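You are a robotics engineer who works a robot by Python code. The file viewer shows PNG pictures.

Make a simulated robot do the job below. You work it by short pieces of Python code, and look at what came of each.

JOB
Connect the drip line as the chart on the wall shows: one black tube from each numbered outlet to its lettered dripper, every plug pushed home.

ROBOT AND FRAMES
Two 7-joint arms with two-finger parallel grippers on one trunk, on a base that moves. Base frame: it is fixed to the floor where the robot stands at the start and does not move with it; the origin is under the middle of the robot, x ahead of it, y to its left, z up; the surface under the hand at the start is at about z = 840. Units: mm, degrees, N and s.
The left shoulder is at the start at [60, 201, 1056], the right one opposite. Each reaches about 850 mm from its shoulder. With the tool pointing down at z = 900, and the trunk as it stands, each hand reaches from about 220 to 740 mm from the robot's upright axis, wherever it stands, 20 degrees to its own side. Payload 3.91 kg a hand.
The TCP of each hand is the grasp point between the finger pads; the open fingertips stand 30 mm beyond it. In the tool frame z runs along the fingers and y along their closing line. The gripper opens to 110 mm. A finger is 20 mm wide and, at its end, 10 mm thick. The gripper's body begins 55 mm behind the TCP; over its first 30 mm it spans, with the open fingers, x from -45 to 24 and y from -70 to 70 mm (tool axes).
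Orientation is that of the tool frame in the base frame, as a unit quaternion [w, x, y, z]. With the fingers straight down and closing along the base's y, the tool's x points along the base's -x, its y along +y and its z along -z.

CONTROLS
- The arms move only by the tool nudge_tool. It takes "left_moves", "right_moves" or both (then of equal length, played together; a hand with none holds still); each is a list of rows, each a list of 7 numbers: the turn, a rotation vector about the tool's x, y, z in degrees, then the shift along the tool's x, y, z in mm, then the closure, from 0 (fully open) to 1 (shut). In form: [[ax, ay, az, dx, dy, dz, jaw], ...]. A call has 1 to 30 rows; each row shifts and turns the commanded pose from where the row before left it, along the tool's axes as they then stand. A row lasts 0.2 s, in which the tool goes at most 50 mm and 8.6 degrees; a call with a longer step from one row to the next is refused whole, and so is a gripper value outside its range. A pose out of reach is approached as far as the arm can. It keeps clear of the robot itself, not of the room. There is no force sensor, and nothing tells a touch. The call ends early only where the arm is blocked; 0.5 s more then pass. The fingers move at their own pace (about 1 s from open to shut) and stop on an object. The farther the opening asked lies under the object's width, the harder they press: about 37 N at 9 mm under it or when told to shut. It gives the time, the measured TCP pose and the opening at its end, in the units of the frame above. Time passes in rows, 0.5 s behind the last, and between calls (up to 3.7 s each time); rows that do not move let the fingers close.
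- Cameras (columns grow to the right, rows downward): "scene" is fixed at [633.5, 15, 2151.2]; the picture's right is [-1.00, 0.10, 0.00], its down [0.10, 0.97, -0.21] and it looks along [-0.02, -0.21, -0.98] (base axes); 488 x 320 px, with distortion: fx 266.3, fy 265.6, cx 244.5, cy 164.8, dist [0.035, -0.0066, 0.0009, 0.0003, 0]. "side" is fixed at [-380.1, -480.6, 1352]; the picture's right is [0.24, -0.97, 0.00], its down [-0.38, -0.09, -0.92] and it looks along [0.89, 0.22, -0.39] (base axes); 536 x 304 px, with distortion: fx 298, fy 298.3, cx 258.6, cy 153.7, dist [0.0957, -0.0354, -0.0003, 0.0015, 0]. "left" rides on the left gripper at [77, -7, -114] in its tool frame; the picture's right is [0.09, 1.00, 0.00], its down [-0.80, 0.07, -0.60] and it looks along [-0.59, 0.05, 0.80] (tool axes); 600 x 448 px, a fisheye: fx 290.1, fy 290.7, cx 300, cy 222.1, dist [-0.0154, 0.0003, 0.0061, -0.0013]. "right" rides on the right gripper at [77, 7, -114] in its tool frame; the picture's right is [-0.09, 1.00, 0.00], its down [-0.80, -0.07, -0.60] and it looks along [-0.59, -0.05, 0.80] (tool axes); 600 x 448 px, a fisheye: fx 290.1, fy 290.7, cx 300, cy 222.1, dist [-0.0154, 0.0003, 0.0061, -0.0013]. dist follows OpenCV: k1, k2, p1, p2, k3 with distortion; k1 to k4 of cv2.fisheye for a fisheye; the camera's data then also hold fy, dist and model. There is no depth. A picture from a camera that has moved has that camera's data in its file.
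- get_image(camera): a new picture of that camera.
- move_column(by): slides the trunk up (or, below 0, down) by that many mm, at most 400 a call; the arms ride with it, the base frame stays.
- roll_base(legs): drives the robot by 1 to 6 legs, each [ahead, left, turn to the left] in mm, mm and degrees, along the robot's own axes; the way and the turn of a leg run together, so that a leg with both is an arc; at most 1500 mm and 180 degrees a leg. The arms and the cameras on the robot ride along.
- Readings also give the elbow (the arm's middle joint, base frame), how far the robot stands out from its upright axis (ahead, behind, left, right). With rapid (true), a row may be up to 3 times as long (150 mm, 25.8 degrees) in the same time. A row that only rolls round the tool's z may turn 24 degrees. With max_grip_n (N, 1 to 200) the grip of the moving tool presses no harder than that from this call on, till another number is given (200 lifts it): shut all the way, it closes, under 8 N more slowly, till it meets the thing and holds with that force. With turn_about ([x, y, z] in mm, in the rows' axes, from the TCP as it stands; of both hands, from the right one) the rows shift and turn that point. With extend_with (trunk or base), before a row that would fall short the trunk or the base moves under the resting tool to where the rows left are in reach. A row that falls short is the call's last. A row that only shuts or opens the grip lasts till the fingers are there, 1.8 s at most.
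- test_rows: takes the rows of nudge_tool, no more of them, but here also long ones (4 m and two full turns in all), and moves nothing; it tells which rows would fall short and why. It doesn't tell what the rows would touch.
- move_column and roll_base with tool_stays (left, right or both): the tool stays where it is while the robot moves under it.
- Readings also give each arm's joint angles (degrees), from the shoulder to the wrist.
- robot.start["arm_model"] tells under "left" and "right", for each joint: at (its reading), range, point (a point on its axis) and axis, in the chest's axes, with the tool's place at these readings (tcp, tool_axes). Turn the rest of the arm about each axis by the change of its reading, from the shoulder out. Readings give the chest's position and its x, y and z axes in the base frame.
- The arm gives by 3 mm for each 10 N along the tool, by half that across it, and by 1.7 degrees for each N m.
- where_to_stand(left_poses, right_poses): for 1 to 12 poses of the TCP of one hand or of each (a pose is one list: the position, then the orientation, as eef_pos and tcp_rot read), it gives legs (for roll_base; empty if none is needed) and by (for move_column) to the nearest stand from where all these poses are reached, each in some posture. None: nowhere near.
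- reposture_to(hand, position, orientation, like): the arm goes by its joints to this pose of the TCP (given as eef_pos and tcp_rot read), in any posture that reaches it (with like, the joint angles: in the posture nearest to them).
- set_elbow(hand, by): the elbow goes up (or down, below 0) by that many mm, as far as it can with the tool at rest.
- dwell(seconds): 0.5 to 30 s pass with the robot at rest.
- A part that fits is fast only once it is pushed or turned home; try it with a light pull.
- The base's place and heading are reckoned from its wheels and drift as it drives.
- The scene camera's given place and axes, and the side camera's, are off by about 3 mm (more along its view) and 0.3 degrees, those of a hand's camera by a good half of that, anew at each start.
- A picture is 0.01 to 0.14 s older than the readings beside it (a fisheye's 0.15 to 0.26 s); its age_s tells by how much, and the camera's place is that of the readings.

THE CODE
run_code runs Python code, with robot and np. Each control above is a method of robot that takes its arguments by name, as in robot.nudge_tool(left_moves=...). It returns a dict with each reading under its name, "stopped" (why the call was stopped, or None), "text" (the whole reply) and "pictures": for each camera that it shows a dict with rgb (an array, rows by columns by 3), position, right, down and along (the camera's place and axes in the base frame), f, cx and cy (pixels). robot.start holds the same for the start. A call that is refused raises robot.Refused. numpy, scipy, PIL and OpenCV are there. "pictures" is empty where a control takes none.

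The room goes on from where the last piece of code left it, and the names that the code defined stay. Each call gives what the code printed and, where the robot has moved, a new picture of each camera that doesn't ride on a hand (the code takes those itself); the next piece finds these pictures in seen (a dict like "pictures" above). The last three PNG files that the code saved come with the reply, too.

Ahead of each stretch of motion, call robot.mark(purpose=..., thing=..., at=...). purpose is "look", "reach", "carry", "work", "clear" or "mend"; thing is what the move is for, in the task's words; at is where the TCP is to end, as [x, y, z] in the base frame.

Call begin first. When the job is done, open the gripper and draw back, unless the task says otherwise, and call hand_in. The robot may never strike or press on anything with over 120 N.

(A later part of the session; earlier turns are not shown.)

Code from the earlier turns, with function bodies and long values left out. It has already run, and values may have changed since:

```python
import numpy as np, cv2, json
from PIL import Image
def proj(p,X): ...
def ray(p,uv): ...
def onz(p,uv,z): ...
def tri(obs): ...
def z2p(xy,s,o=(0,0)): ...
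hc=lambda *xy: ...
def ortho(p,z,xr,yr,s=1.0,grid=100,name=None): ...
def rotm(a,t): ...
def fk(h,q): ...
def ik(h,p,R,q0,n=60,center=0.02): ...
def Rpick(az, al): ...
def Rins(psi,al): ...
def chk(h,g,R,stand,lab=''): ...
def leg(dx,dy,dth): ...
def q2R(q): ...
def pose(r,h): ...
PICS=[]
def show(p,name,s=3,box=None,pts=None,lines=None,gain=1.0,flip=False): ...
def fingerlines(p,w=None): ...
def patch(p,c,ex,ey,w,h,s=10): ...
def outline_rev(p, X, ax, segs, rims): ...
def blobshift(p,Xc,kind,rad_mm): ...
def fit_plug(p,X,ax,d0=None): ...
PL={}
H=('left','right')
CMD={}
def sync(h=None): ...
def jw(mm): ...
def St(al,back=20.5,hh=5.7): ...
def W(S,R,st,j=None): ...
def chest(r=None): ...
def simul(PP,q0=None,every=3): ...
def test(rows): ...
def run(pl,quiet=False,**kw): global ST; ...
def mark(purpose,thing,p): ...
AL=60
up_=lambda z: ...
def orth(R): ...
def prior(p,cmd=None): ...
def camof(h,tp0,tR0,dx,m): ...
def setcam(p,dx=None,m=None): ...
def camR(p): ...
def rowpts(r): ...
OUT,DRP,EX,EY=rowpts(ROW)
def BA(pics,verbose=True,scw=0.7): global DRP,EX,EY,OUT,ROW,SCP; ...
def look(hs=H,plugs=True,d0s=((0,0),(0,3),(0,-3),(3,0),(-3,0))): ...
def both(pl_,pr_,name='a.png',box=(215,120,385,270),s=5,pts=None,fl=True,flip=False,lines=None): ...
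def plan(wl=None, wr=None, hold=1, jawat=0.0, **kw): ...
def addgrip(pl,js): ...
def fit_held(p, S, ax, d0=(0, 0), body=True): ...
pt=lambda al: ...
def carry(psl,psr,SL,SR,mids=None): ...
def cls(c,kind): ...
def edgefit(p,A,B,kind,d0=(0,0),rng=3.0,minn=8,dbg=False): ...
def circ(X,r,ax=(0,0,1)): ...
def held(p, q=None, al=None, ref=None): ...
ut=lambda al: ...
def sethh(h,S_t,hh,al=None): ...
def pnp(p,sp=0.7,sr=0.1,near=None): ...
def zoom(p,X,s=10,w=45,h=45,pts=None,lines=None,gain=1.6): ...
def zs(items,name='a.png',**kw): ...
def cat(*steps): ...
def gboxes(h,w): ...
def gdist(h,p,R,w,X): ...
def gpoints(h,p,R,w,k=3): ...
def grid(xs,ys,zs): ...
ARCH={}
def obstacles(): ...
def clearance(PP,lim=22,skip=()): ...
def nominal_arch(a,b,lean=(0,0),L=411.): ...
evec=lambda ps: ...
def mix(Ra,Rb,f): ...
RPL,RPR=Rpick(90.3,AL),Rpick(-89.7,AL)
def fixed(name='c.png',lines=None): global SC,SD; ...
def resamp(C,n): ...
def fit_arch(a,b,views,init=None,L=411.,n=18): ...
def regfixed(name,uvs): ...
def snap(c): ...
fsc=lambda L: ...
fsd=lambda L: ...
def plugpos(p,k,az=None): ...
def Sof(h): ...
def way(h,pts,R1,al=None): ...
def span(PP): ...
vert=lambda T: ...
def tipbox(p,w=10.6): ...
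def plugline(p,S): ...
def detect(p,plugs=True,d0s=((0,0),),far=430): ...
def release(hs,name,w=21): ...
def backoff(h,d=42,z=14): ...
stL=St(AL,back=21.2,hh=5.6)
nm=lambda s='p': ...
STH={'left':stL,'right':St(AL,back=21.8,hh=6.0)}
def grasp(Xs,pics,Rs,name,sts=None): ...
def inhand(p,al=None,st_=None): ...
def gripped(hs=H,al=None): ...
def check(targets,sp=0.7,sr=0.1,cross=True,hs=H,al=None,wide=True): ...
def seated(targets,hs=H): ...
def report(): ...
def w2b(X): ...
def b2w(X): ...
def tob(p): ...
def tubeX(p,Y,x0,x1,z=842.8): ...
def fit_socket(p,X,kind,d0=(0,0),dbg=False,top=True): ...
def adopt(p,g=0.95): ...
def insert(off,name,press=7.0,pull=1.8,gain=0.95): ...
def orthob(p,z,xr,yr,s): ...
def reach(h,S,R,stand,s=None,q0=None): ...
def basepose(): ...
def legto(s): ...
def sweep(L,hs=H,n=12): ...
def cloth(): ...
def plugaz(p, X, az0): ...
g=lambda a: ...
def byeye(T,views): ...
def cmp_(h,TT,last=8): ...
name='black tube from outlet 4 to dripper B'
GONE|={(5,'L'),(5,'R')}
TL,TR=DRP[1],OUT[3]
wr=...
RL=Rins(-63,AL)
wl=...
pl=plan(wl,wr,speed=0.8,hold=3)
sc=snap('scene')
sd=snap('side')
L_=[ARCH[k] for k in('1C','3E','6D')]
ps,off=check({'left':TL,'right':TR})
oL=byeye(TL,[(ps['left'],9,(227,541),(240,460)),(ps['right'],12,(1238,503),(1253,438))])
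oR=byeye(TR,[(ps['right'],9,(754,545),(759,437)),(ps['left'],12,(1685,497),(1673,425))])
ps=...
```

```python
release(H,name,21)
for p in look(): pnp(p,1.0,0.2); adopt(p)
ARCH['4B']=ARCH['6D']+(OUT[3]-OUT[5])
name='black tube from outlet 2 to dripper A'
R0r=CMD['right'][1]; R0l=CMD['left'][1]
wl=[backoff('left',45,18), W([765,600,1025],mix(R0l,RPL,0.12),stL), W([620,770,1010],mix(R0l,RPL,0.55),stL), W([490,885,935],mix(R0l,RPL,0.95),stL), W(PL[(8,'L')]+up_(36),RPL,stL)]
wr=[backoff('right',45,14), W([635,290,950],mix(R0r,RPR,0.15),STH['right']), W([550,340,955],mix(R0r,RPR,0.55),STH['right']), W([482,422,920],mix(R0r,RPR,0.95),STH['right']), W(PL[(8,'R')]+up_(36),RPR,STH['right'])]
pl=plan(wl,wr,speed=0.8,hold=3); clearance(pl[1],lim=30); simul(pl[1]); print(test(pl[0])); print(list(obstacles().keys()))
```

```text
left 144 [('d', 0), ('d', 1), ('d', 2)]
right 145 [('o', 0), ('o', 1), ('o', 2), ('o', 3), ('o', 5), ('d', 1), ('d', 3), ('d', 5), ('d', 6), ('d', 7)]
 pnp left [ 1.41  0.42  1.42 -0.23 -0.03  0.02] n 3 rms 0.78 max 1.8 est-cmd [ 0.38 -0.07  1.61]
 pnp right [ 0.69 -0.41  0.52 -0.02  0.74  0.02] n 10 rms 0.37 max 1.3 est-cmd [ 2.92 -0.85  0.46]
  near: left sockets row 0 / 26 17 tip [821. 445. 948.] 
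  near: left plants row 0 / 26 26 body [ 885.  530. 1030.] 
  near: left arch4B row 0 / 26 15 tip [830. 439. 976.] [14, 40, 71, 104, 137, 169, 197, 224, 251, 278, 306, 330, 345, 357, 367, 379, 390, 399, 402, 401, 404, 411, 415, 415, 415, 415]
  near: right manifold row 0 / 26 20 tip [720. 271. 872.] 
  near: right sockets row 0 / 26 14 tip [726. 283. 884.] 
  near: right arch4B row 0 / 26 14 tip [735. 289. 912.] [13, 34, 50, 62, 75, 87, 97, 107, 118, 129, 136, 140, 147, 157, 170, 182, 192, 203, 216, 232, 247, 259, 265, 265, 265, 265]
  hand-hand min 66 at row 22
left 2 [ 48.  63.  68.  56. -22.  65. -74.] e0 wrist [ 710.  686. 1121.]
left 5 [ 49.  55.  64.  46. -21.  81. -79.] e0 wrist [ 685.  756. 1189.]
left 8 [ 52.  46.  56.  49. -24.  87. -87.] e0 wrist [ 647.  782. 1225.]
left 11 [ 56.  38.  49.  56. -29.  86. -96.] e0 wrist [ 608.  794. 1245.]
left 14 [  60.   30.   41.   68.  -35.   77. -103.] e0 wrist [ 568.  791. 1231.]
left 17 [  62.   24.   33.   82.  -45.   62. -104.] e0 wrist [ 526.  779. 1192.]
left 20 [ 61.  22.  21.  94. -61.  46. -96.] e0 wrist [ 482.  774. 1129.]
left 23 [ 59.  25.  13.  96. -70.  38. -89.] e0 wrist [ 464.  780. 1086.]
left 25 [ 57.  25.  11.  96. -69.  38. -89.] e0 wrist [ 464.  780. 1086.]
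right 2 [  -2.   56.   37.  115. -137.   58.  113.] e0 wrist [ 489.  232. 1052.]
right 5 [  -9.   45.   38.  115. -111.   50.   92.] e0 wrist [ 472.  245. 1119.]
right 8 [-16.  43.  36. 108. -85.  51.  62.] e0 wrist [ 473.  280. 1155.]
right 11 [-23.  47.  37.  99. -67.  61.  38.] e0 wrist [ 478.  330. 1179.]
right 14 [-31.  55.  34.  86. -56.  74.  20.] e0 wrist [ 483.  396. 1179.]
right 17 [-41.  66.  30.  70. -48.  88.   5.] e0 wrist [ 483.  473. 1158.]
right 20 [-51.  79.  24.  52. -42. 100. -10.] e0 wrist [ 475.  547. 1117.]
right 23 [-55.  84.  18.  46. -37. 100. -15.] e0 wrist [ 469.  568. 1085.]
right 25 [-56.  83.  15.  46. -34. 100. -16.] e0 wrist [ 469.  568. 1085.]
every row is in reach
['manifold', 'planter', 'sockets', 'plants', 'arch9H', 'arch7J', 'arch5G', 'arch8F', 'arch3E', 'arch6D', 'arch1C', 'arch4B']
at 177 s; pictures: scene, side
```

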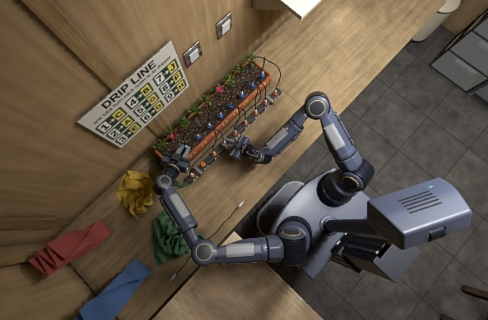

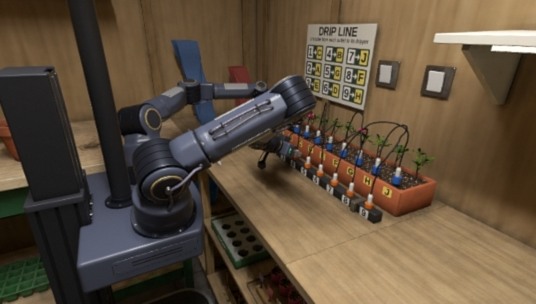

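```python
mark('reach',name,pl[1]['left'][-1][0]); run(pl)
La,Ra=look()
for p in (La,Ra): pnp(p)
A_=plugpos(La,(8,'L')); B_=plugpos(Ra,(8,'R'))
Image.fromarray(np.hstack([show(p,None,1.5,None,[X],None,1.3,True) for p,X in((La,A_),(Ra,B_))])).save(nm())
Image.fromarray(np.hstack([zoom(p,X,s=6,w=55,h=60,pts=[X],lines=[np.array([X-30*s*EY,X+12*s*EY])]) for p,X,s in((La,A_,1),(Ra,B_,-1))])).save(nm())
fixed(nm())
```

```text
left tcp [459.8 881.8 908.2] meas-cmd [-3.4 -0.6  0.1] open 20.7 q [83.9, 31.4, 47.9, 97.3, -85.0, 51.8, -83.7] elbow [ 213.  698. 1267.]
right tcp [469.4 467.7 903.7] meas-cmd [-0.2  2.  -4. ] open 20.7 q [-47.2, 88.1, 40.3, 46.9, -57.6, 106.9, -7.6] elbow [ 427.  264. 1152.]
chest [ 138.5  239.8 1053.8] t 182.4
left 146 [(8, 'L')]
right 147 [('o', 0), ('o', 1), ('o', 2), ('o', 3)]
 pnp left [ 1.6   0.5   0.08  0.01 -0.02 -0.01] n 1 rms 0.06 max 0.1 est-cmd [-1.69 -0.04  0.59]
 pnp right [-0.65 -0.73 -0.04 -0.2   0.01 -0.02] n 4 rms 1.03 max 2.6 est-cmd [-0.94  1.67 -3.35]
(8, 'L') [462.9 910.3 846.7] was [463.  910.  846.7] 17 0.15
(8, 'R') [468.5 437.4 846.7] was [469.7 437.6 846.7] 17 0.09
at 182 s; pictures: scene, side, p073.png, p074.png, p075.png
```

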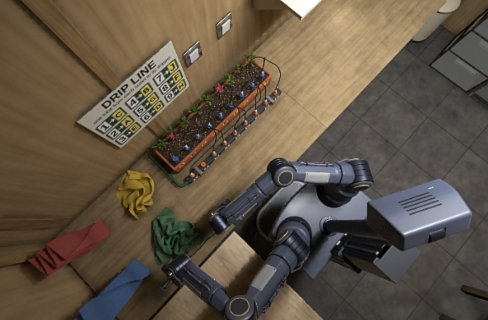

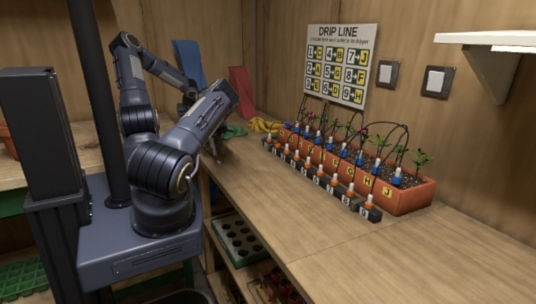

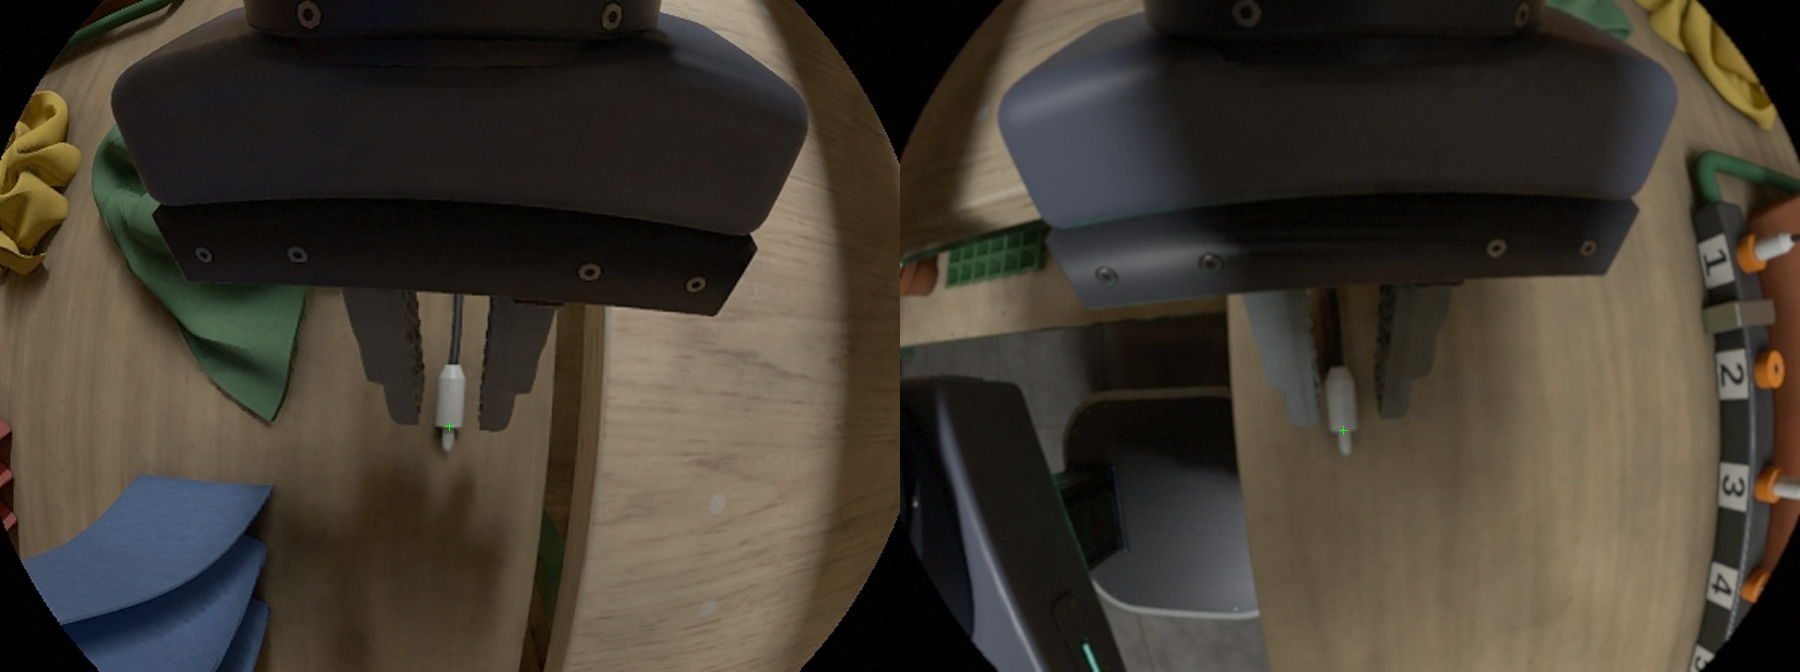

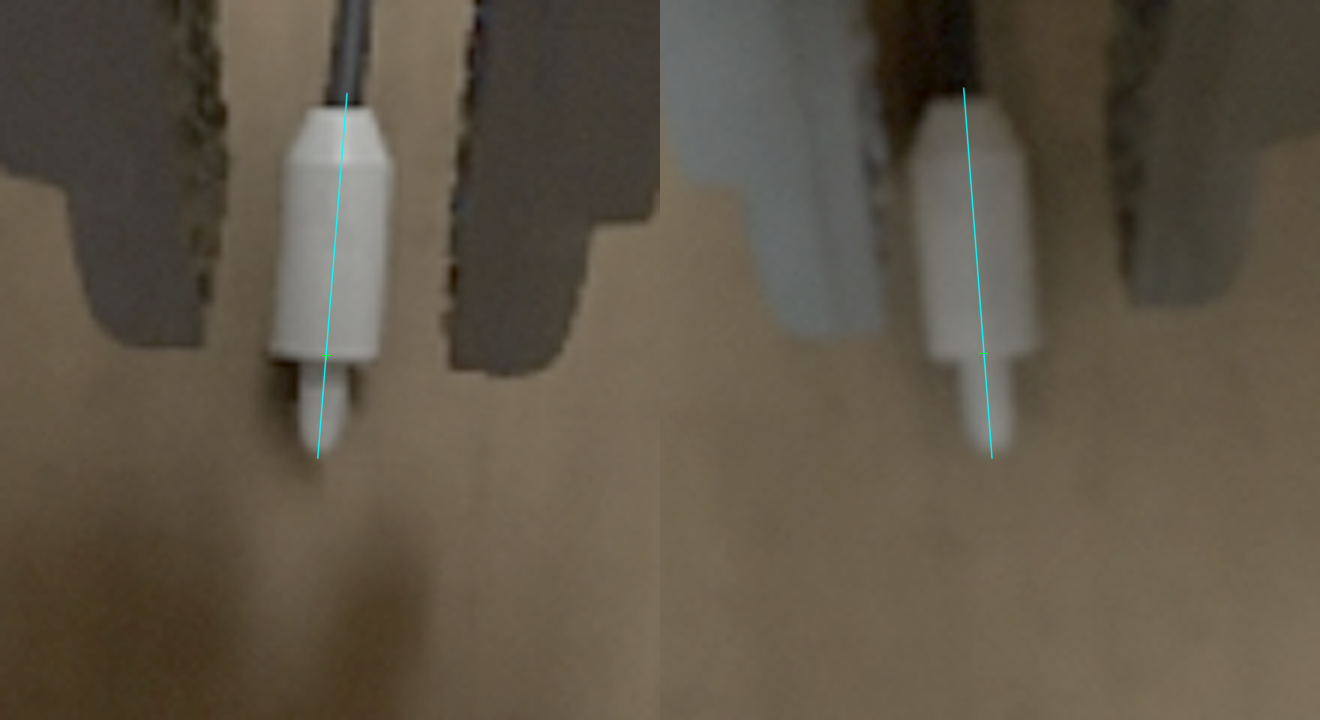

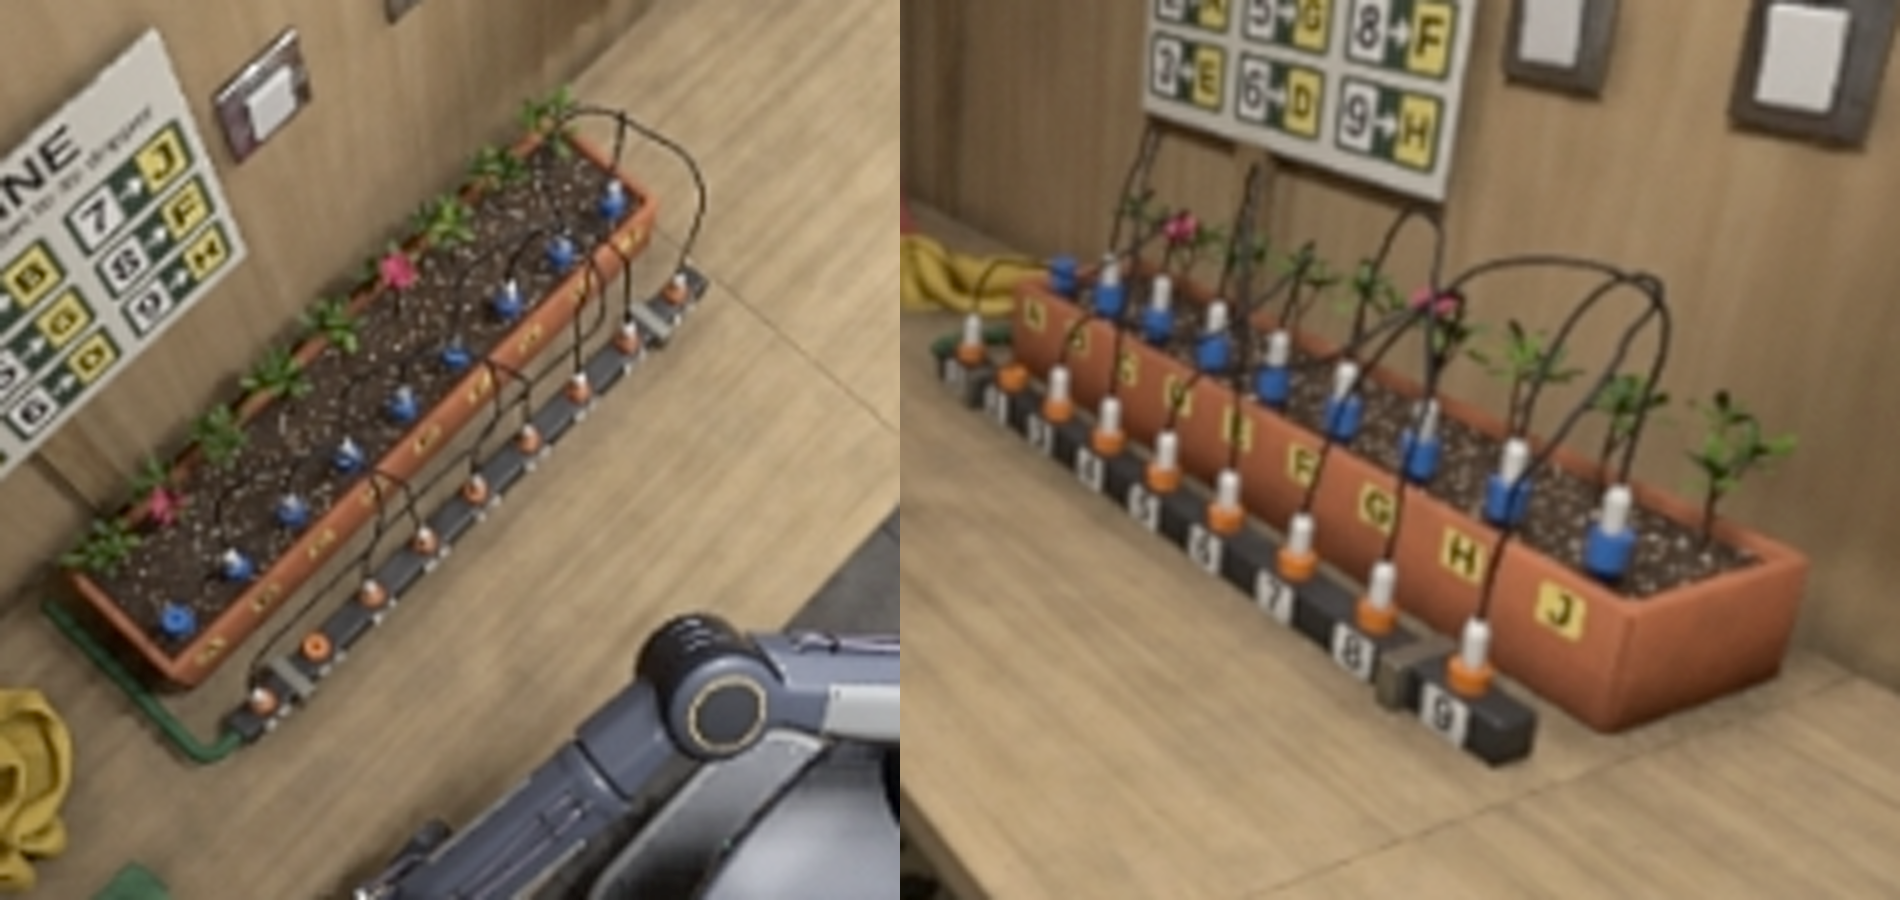

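```python
am=robot.start['arm_model']['right']
print(am.keys() if isinstance(am,dict) else type(am))
try:
    print([j['range'] for j in am['joints']])
except Exception as e: print(am)
import copy
sv=copy.deepcopy(CMD)
for p in (La,Ra): adopt(p)
w={h:[W(X+up_(12),R,STH[h]),W(X,R,STH[h])] for h,X,R in(('left',A_+[0,-0.8,0],RPL),('right',B_,RPR))}
pl=plan(w['left'],w['right'],speed=0.35,hold=1); print(test(pl[0]))
for h in H: CMD[h]=sv[h]
from scipy.spatial.transform import Rotation as Rot
print(np.degrees(Rot.from_matrix(Ra['tR']@RPR.T).as_rotvec()), np.degrees(Rot.from_matrix(La['tR']@RPL.T).as_rotvec()))
```

```text
dict_keys(['at', 'range', 'point', 'axis', 'slides', 'tcp', 'tool_axes'])
{'at': [20.47, 3.86, 15.29, 82.8, -20.96, 91.43, -6.14], 'range': [[-129.0, 129.0], [-84.0, 118.0], [-147.0, 147.0], [2.0, 152.0], [-164.0, 164.0], [-115.0, 115.0], [-172.0, 172.0]], 'point': [[58.6, -145.5, -150.8], [58.4, -200.6, 0.5], [64.6, -237.4, 94.7], [79.2, -323.4, 314.7], [178.4, -334.1, 317.4], [389.3, -356.8, 323.2], [389.4, -356.8, 253.2]], 'axis': [[0.0015, 0.3421, -0.9397], [0.3492, 0.8803, 0.3211], [0.0616, -0.3635, 0.9296], [0.0903, 0.9295, 0.3575], [0.9939, -0.107, 0.0272], [0.107, 0.9943, -0.0001], [0.0022, -0.0003, -1.0]], 'slides': [False, False, False, False, False, False, False], 'tcp': [389.7, -356.9, 118.2], 'tool_axes': [[-1.0, 0.0001, -0.0022], [0.0001, 1.0, -0.0003], [0.0022, -0.0003, -1.0]]}
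every row is in reach
[ 0.  -0.7 -0. ] [ 0.1 -0.2  0.2]
at 182 s; pictures: scene, side
```

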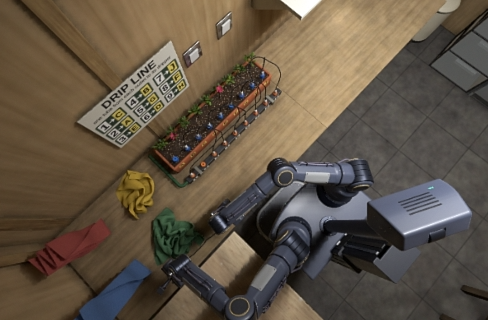

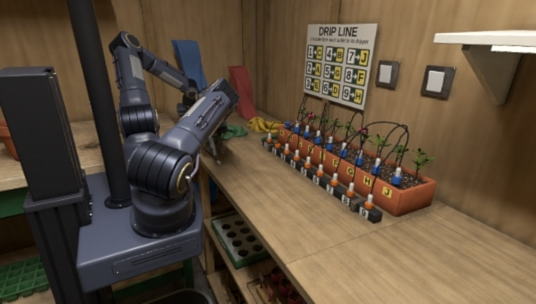

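```python
grasp({'left':A_+[0,-0.8,0],'right':B_},[La,Ra],{'left':RPL,'right':RPR},name)
GONE|={(8,'L'),(8,'R')}
ps=gripped(); cloth()
```

```text
left tcp [463.2 878.5 869.9] meas-cmd [ 0.1 -3.4 -2.2] open 10.6 q [82.0, 36.5, 45.3, 97.6, -91.8, 51.4, -78.0] elbow [ 223.  717. 1245.]
right tcp [469.2 466.6 871.3] meas-cmd [ 0.8  1.1 -0.4] open 10.6 q [-46.6, 91.0, 39.0, 47.2, -57.9, 104.0, -7.3] elbow [ 426.  268. 1133.]
chest [ 139.1  239.6 1055. ] t 184.3
left 150 []
right 151 []
 pnp left [0. 0. 0. 0. 0. 0.] n 0 rms 0.00 max 0.0 est-cmd [-0.41 -2.88 -1.67]
left in hand [12.9 -0.1 36.3] hh seen 7.1 back 23.0 17
 pnp right [0. 0. 0. 0. 0. 0.] n 0 rms 0.00 max 0.0 est-cmd [0.4  0.56 0.18]
right in hand [11.9 -0.4 36.1] hh seen 5.8 back 22.1 17
at 184 s; pictures: scene, side, p076.png, p077.png
```

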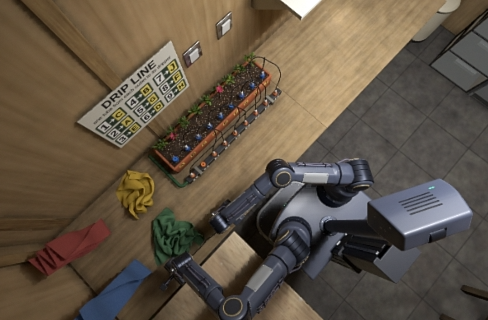

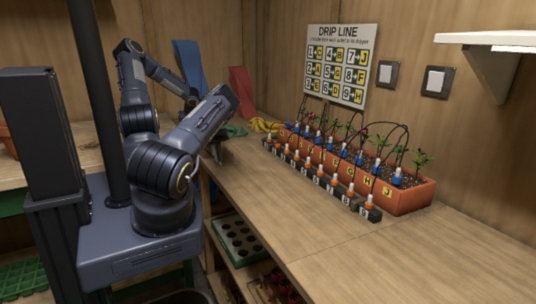

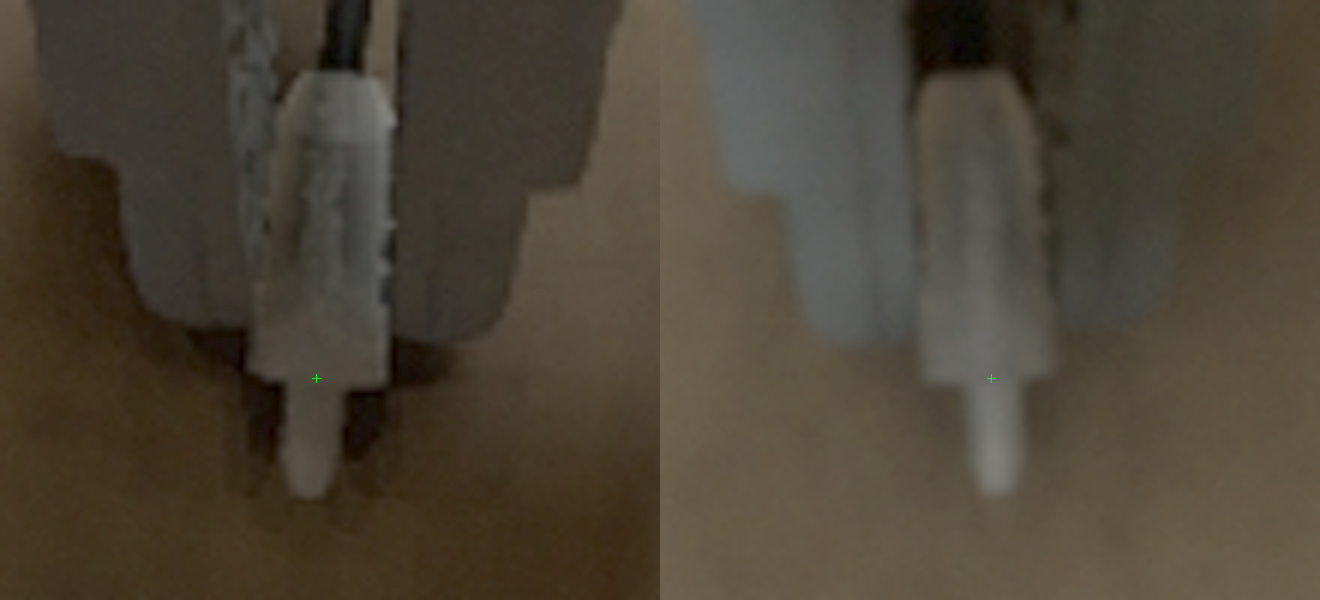

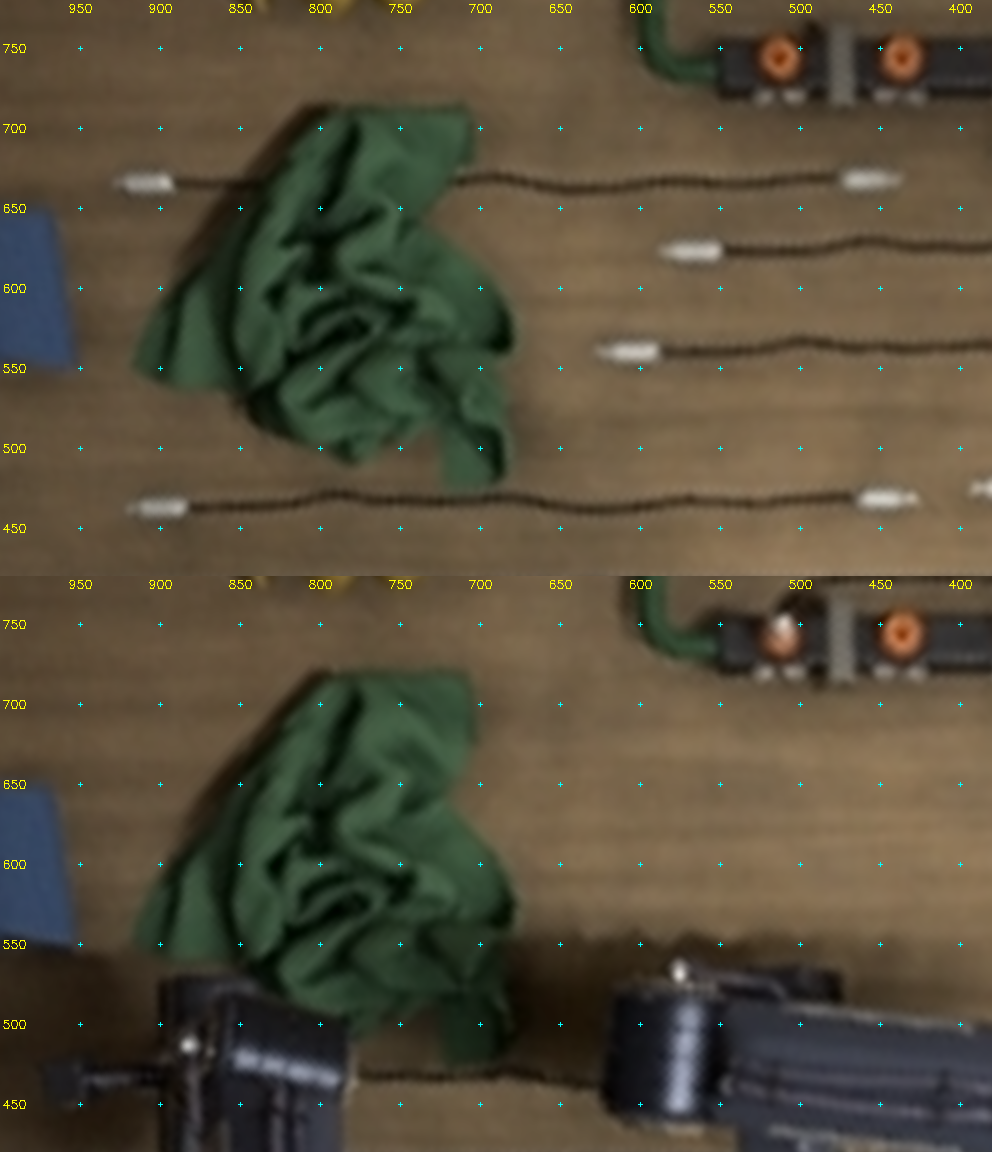

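```python
TL,TR=DRP[0],OUT[1]
for i in (14,15): 
    R=PICS[i]['tR']; print(np.degrees(np.arctan2(R[1,2],R[0,2])))
RL,RR=Rins(-60,AL),Rins(14,AL)
sl,sr=Sof('left'),Sof('right')
wl=way('left',[(sl+[-8,-6,45],0.02),(sl+[0,-30,115],0.14),([600,740,1020],0.58),([780,TL[1]+65,1045],0.95),(TL+[-5,10,42],1),(TL+up_(16),1)],RL)
wr=way('right',[(sr+[-8,2,45],0.02),(sr+[0,2,112],0.14),([565,418,985],0.58),([660,TR[1]-24,960],0.95),(TR+[-16,-5,34],1),(TR+up_(16),1)],RR)
pl=plan(wl,wr,speed=0.8,hold=3); clearance(pl[1],lim=32); simul(pl[1]); print(test(pl[0])); span(pl[1])
```

```text
-55.20149465294858
20.043027729547717
  near: left sockets row 22 / 26 22 tip [818. 513. 948.] 
  near: right sockets row 22 / 26 21 tip [731. 427. 884.] 
  near: right arch1C row 22 / 26 31 body [ 725.  366. 1014.] [196, 202, 206, 208, 201, 192, 184, 178, 171, 166, 161, 149, 136, 123, 110, 97, 85, 73, 62, 51, 48, 34, 30, 30, 30, 30]
  hand-hand min 67 at row 0
left 2 [ 84.  24.  47.  95. -65.  52. -96.] e0 wrist [ 456.  786. 1140.]
left 5 [  81.   21.   49.   84.  -42.   65. -107.] e0 wrist [ 481.  799. 1211.]
left 8 [  73.   25.   48.   75.  -29.   75. -105.] e0 wrist [ 517.  805. 1236.]
left 11 [ 66.  30.  48.  66. -18.  81. -99.] e0 wrist [ 551.  808. 1247.]
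left 14 [ 56.  37.  47.  59. -10.  81. -90.] e0 wrist [ 607.  789. 1232.]
left 17 [ 47.  46.  47.  52.  -2.  76. -83.] e0 wrist [ 665.  758. 1204.]
left 20 [ 41.  56.  47.  50.   2.  65. -83.] e0 wrist [ 715.  708. 1136.]
left 23 [ 39.  60.  45.  51.   2.  61. -85.] e0 wrist [ 728.  688. 1096.]
left 25 [ 39.  60.  45.  51.   3.  61. -85.] e0 wrist [ 728.  688. 1096.]
right 2 [-49.  78.  32.  54. -47. 100.  -3.] e0 wrist [ 457.  550. 1136.]
right 5 [-48.  64.  26.  65. -44.  87.   7.] e0 wrist [ 459.  499. 1195.]
right 8 [-47.  55.  20.  77. -45.  71.  20.] e0 wrist [ 463.  449. 1206.]
right 11 [-48.  48.  13.  86. -50.  55.  35.] e0 wrist [ 463.  406. 1203.]
right 14 [-53.  47.   0.  93. -63.  38.  60.] e0 wrist [ 464.  379. 1168.]
right 17 [-64.  52. -20.  97. -86.  24. 103.] e0 wrist [ 470.  366. 1121.]
right 20 [ -60.   64.  -21.   89. -108.   26.  133.] e0 wrist [ 511.  380. 1060.]
right 23 [ -54.   69.  -16.   83. -112.   29.  133.] e0 wrist [ 537.  390. 1031.]
right 25 [ -52.   69.  -13.   83. -113.   31.  131.] e0 wrist [ 537.  390. 1031.]
every row is in reach
span [414 409 399 389 376 364 351 339 328 316 305 294 280 265 251 239 229 222 214 192 168 148 137 137 137 137]
at 184 s; pictures: scene, side
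```

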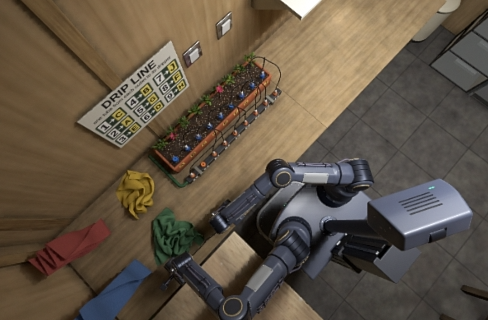

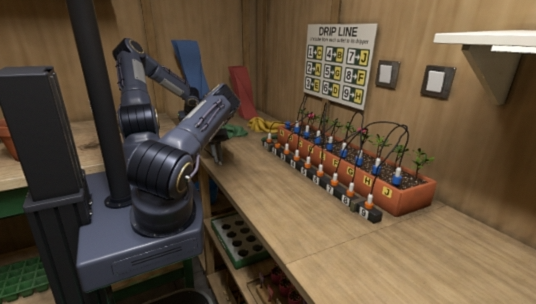

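```python
mark('carry',name,pl[1]['left'][-1][0]); run(pl)
ps,off=check({'left':TL,'right':TR}); fixed(nm())
```

```text
left tcp [816.1 531.3 989. ] meas-cmd [-0.8 -3.3 -4. ] open 10.6 q [45.5, 66.7, 66.6, 52.1, -21.2, 61.9, -74.8] elbow [ 411.  690. 1106.]
right tcp [710.  432.4 926.1] meas-cmd [ 0.6  0.1 -2.1] open 10.6 q [-30.2, 70.4, 20.2, 82.4, -124.6, 50.7, 115.7] elbow [ 474.  146. 1219.]
chest [ 139.9  237.3 1055.9] t 189.6
left 153 [('d', 0), ('d', 1)]
right 154 [('o', 0), ('o', 1), ('o', 2), ('o', 3), ('d', 0), ('d', 2), ('d', 3), ('d', 5)]
 pnp left [ 1.    1.02  0.37 -0.05 -0.01 -0.01] n 2 rms 0.20 max 0.3 est-cmd [ 0.27 -2.18 -2.39]
 pnp right [ 0.74 -0.34 -0.41 -0.08  0.08  0.02] n 8 rms 0.17 max 0.5 est-cmd [ 0.91 -0.01 -1.48]
  held left by left [-0.9  0.5] 14 0.54 0.33
   left in tool [12.6 -0.6 36.2] was [12.9 -0.1 36.3]
left shoulder - socket [-0.3 -2.5 13.8]
   right in tool [11.9 -0.4 36.1] was [11.9 -0.4 36.1]
right shoulder - socket [ 0.9  0.  14.5]
at 190 s; pictures: scene, side, p078.png, p079.png, p080.png
```

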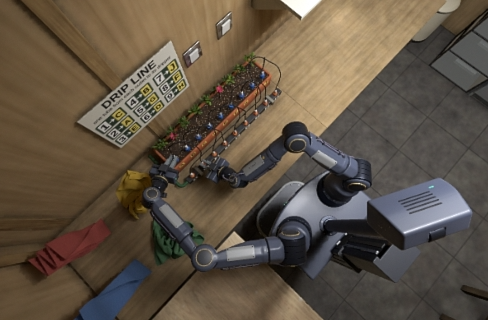

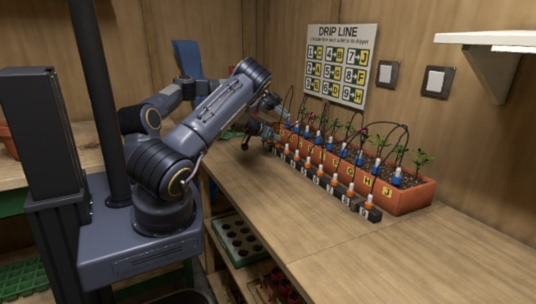

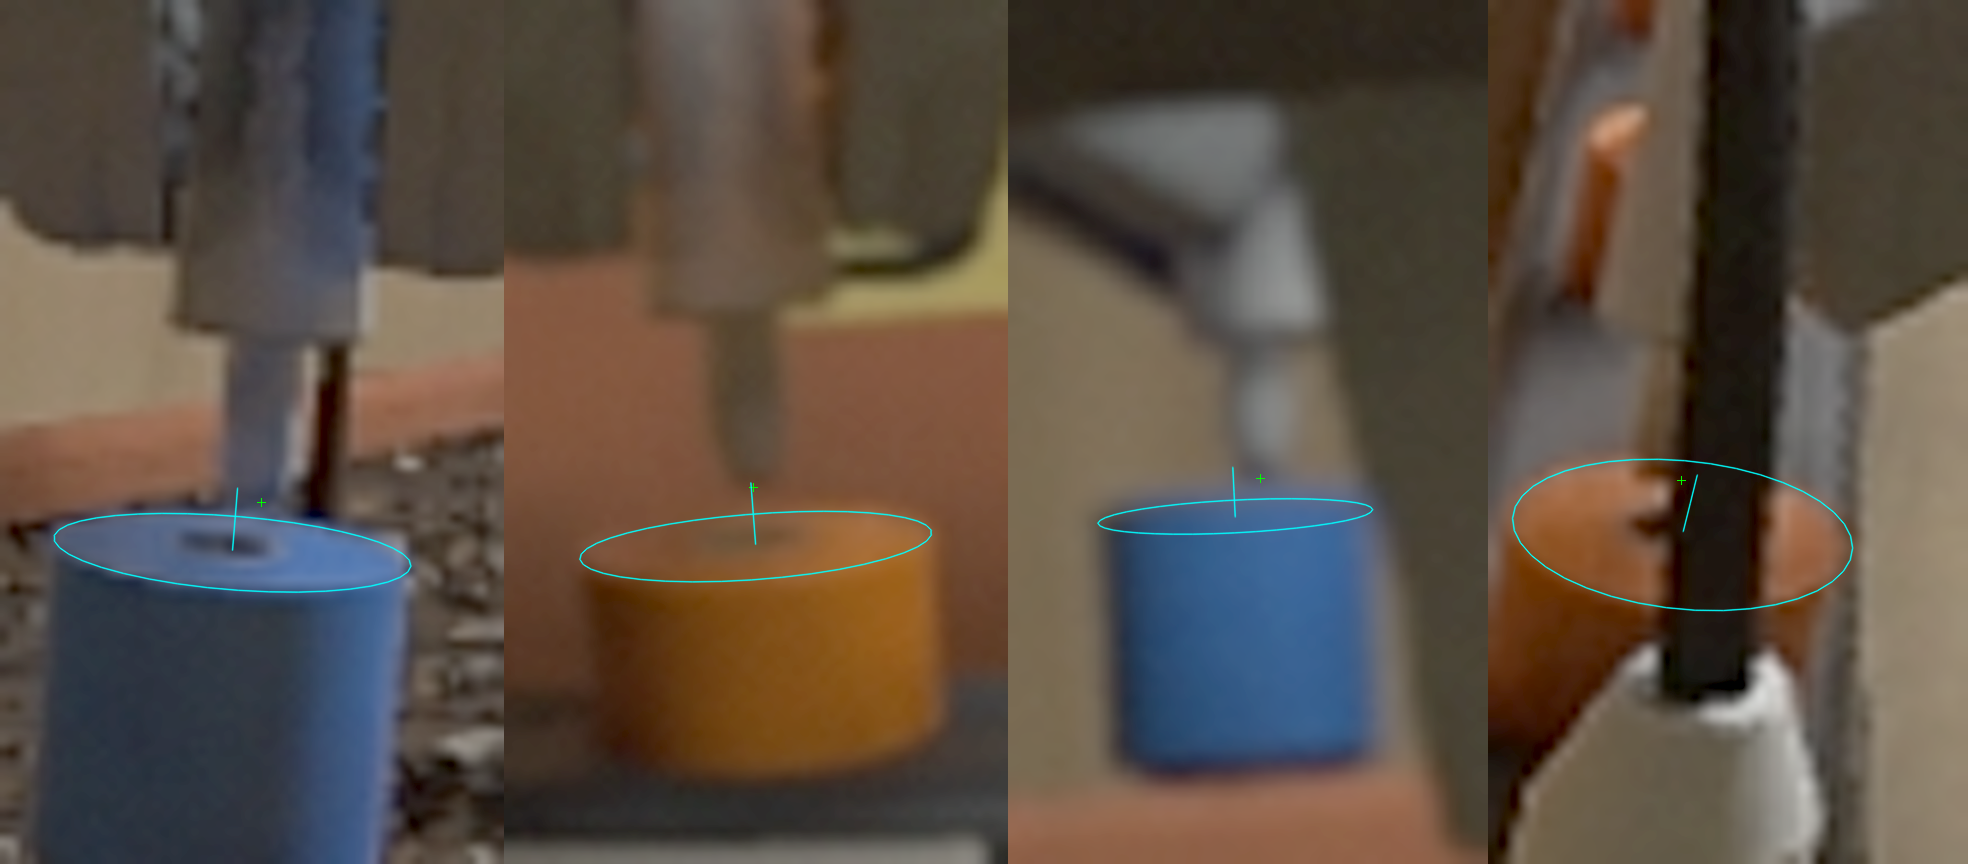

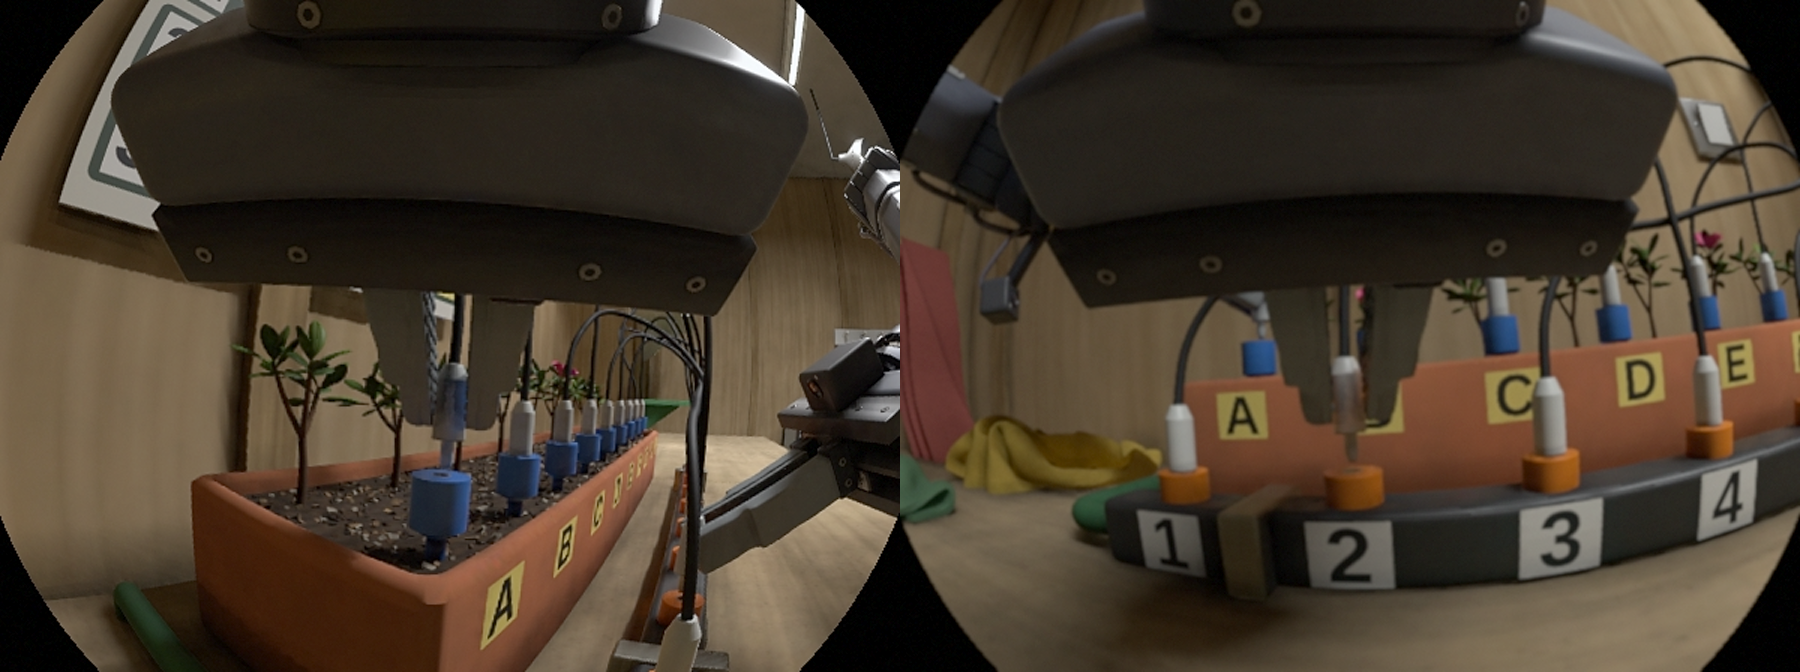

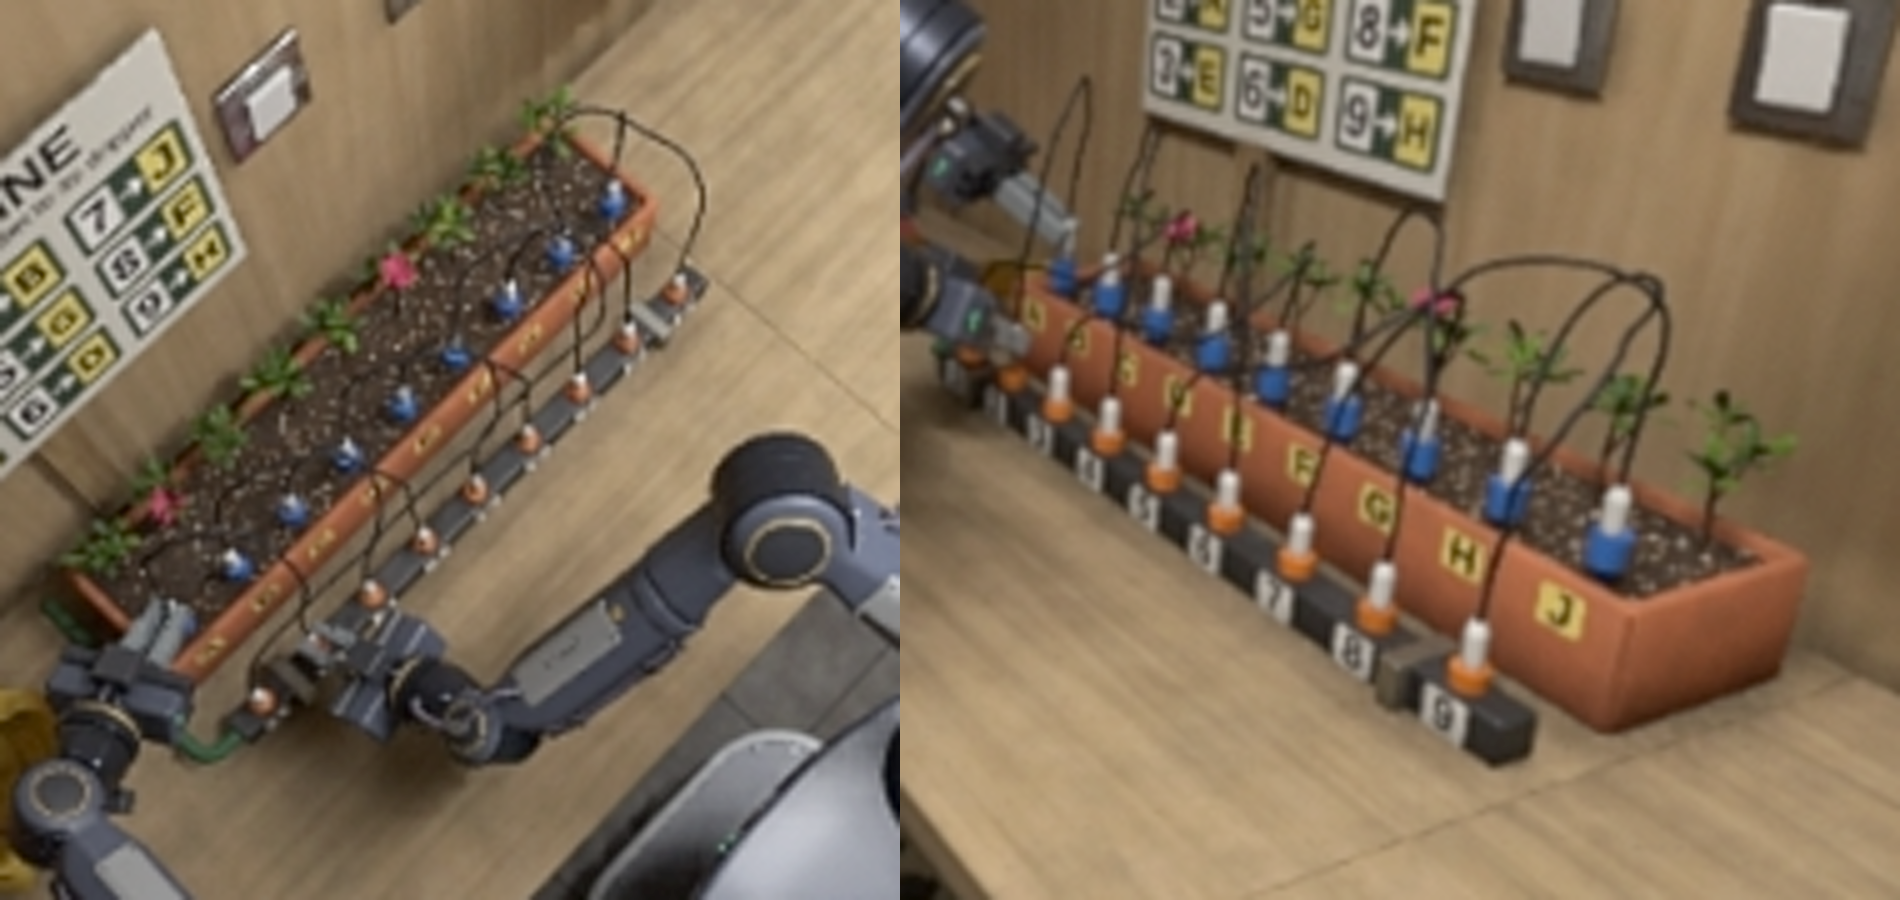

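```python
oL=byeye(TL,[(ps['left'],9,(228,546),(255,508)),(ps['right'],12,(1239,512),(1263,470))])
oR=byeye(TR,[(ps['right'],9,(753,541),(752,484)),(ps['left'],12,(1677,528),(1665,478))])
if np.linalg.norm(oL-off['left'])<1.2 and np.linalg.norm(oR-off['right'])<1.4:
    insert({'left':oL,'right':oR},name); ps=seated({'left':TL,'right':TR})
```

```text
offset [-0.4 -2.3 13.4] res px [-0.1  0.4  0.1 -0.7]
offset [ 1.5  0.1 14.4] res px [ 0. -0.  0.  0.]
left tcp [815.9 532.5 976.1] meas-cmd [-1.3 -4.3 -5.2] open 10.6 q [45.5, 67.8, 66.0, 51.3, -21.1, 62.5, -75.9] elbow [ 418.  690. 1097.]
right tcp [708.6 433.  912.8] meas-cmd [ 0.7  0.7 -2.8] open 10.6 q [-30.1, 71.7, 20.0, 82.3, -125.3, 51.1, 117.1] elbow [ 472.  151. 1213.]
chest [ 139.5  238.  1055.6] t 193.1
left 157 [('d', 0), ('d', 1)]
right 158 [('o', 0), ('o', 1), ('d', 0), ('d', 2), ('d', 3), ('d', 4), ('d', 5)]
 pnp left [ 0.29  3.54  1.37 -0.44 -0.02 -0.53] n 2 rms 0.56 max 1.0 est-cmd [-0.83  0.87 -3.49]
 pnp right [ 0.71 -0.99  0.09 -0.02  0.62  0.02] n 7 rms 0.12 max 0.3 est-cmd [ 1.41  0.25 -2.06]
left shoulder (if not slipped) - socket [-1.3  2.7  0.8]
right shoulder (if not slipped) - socket [-0.5  0.   0.9]
at 193 s; pictures: scene, side, p081.png
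```

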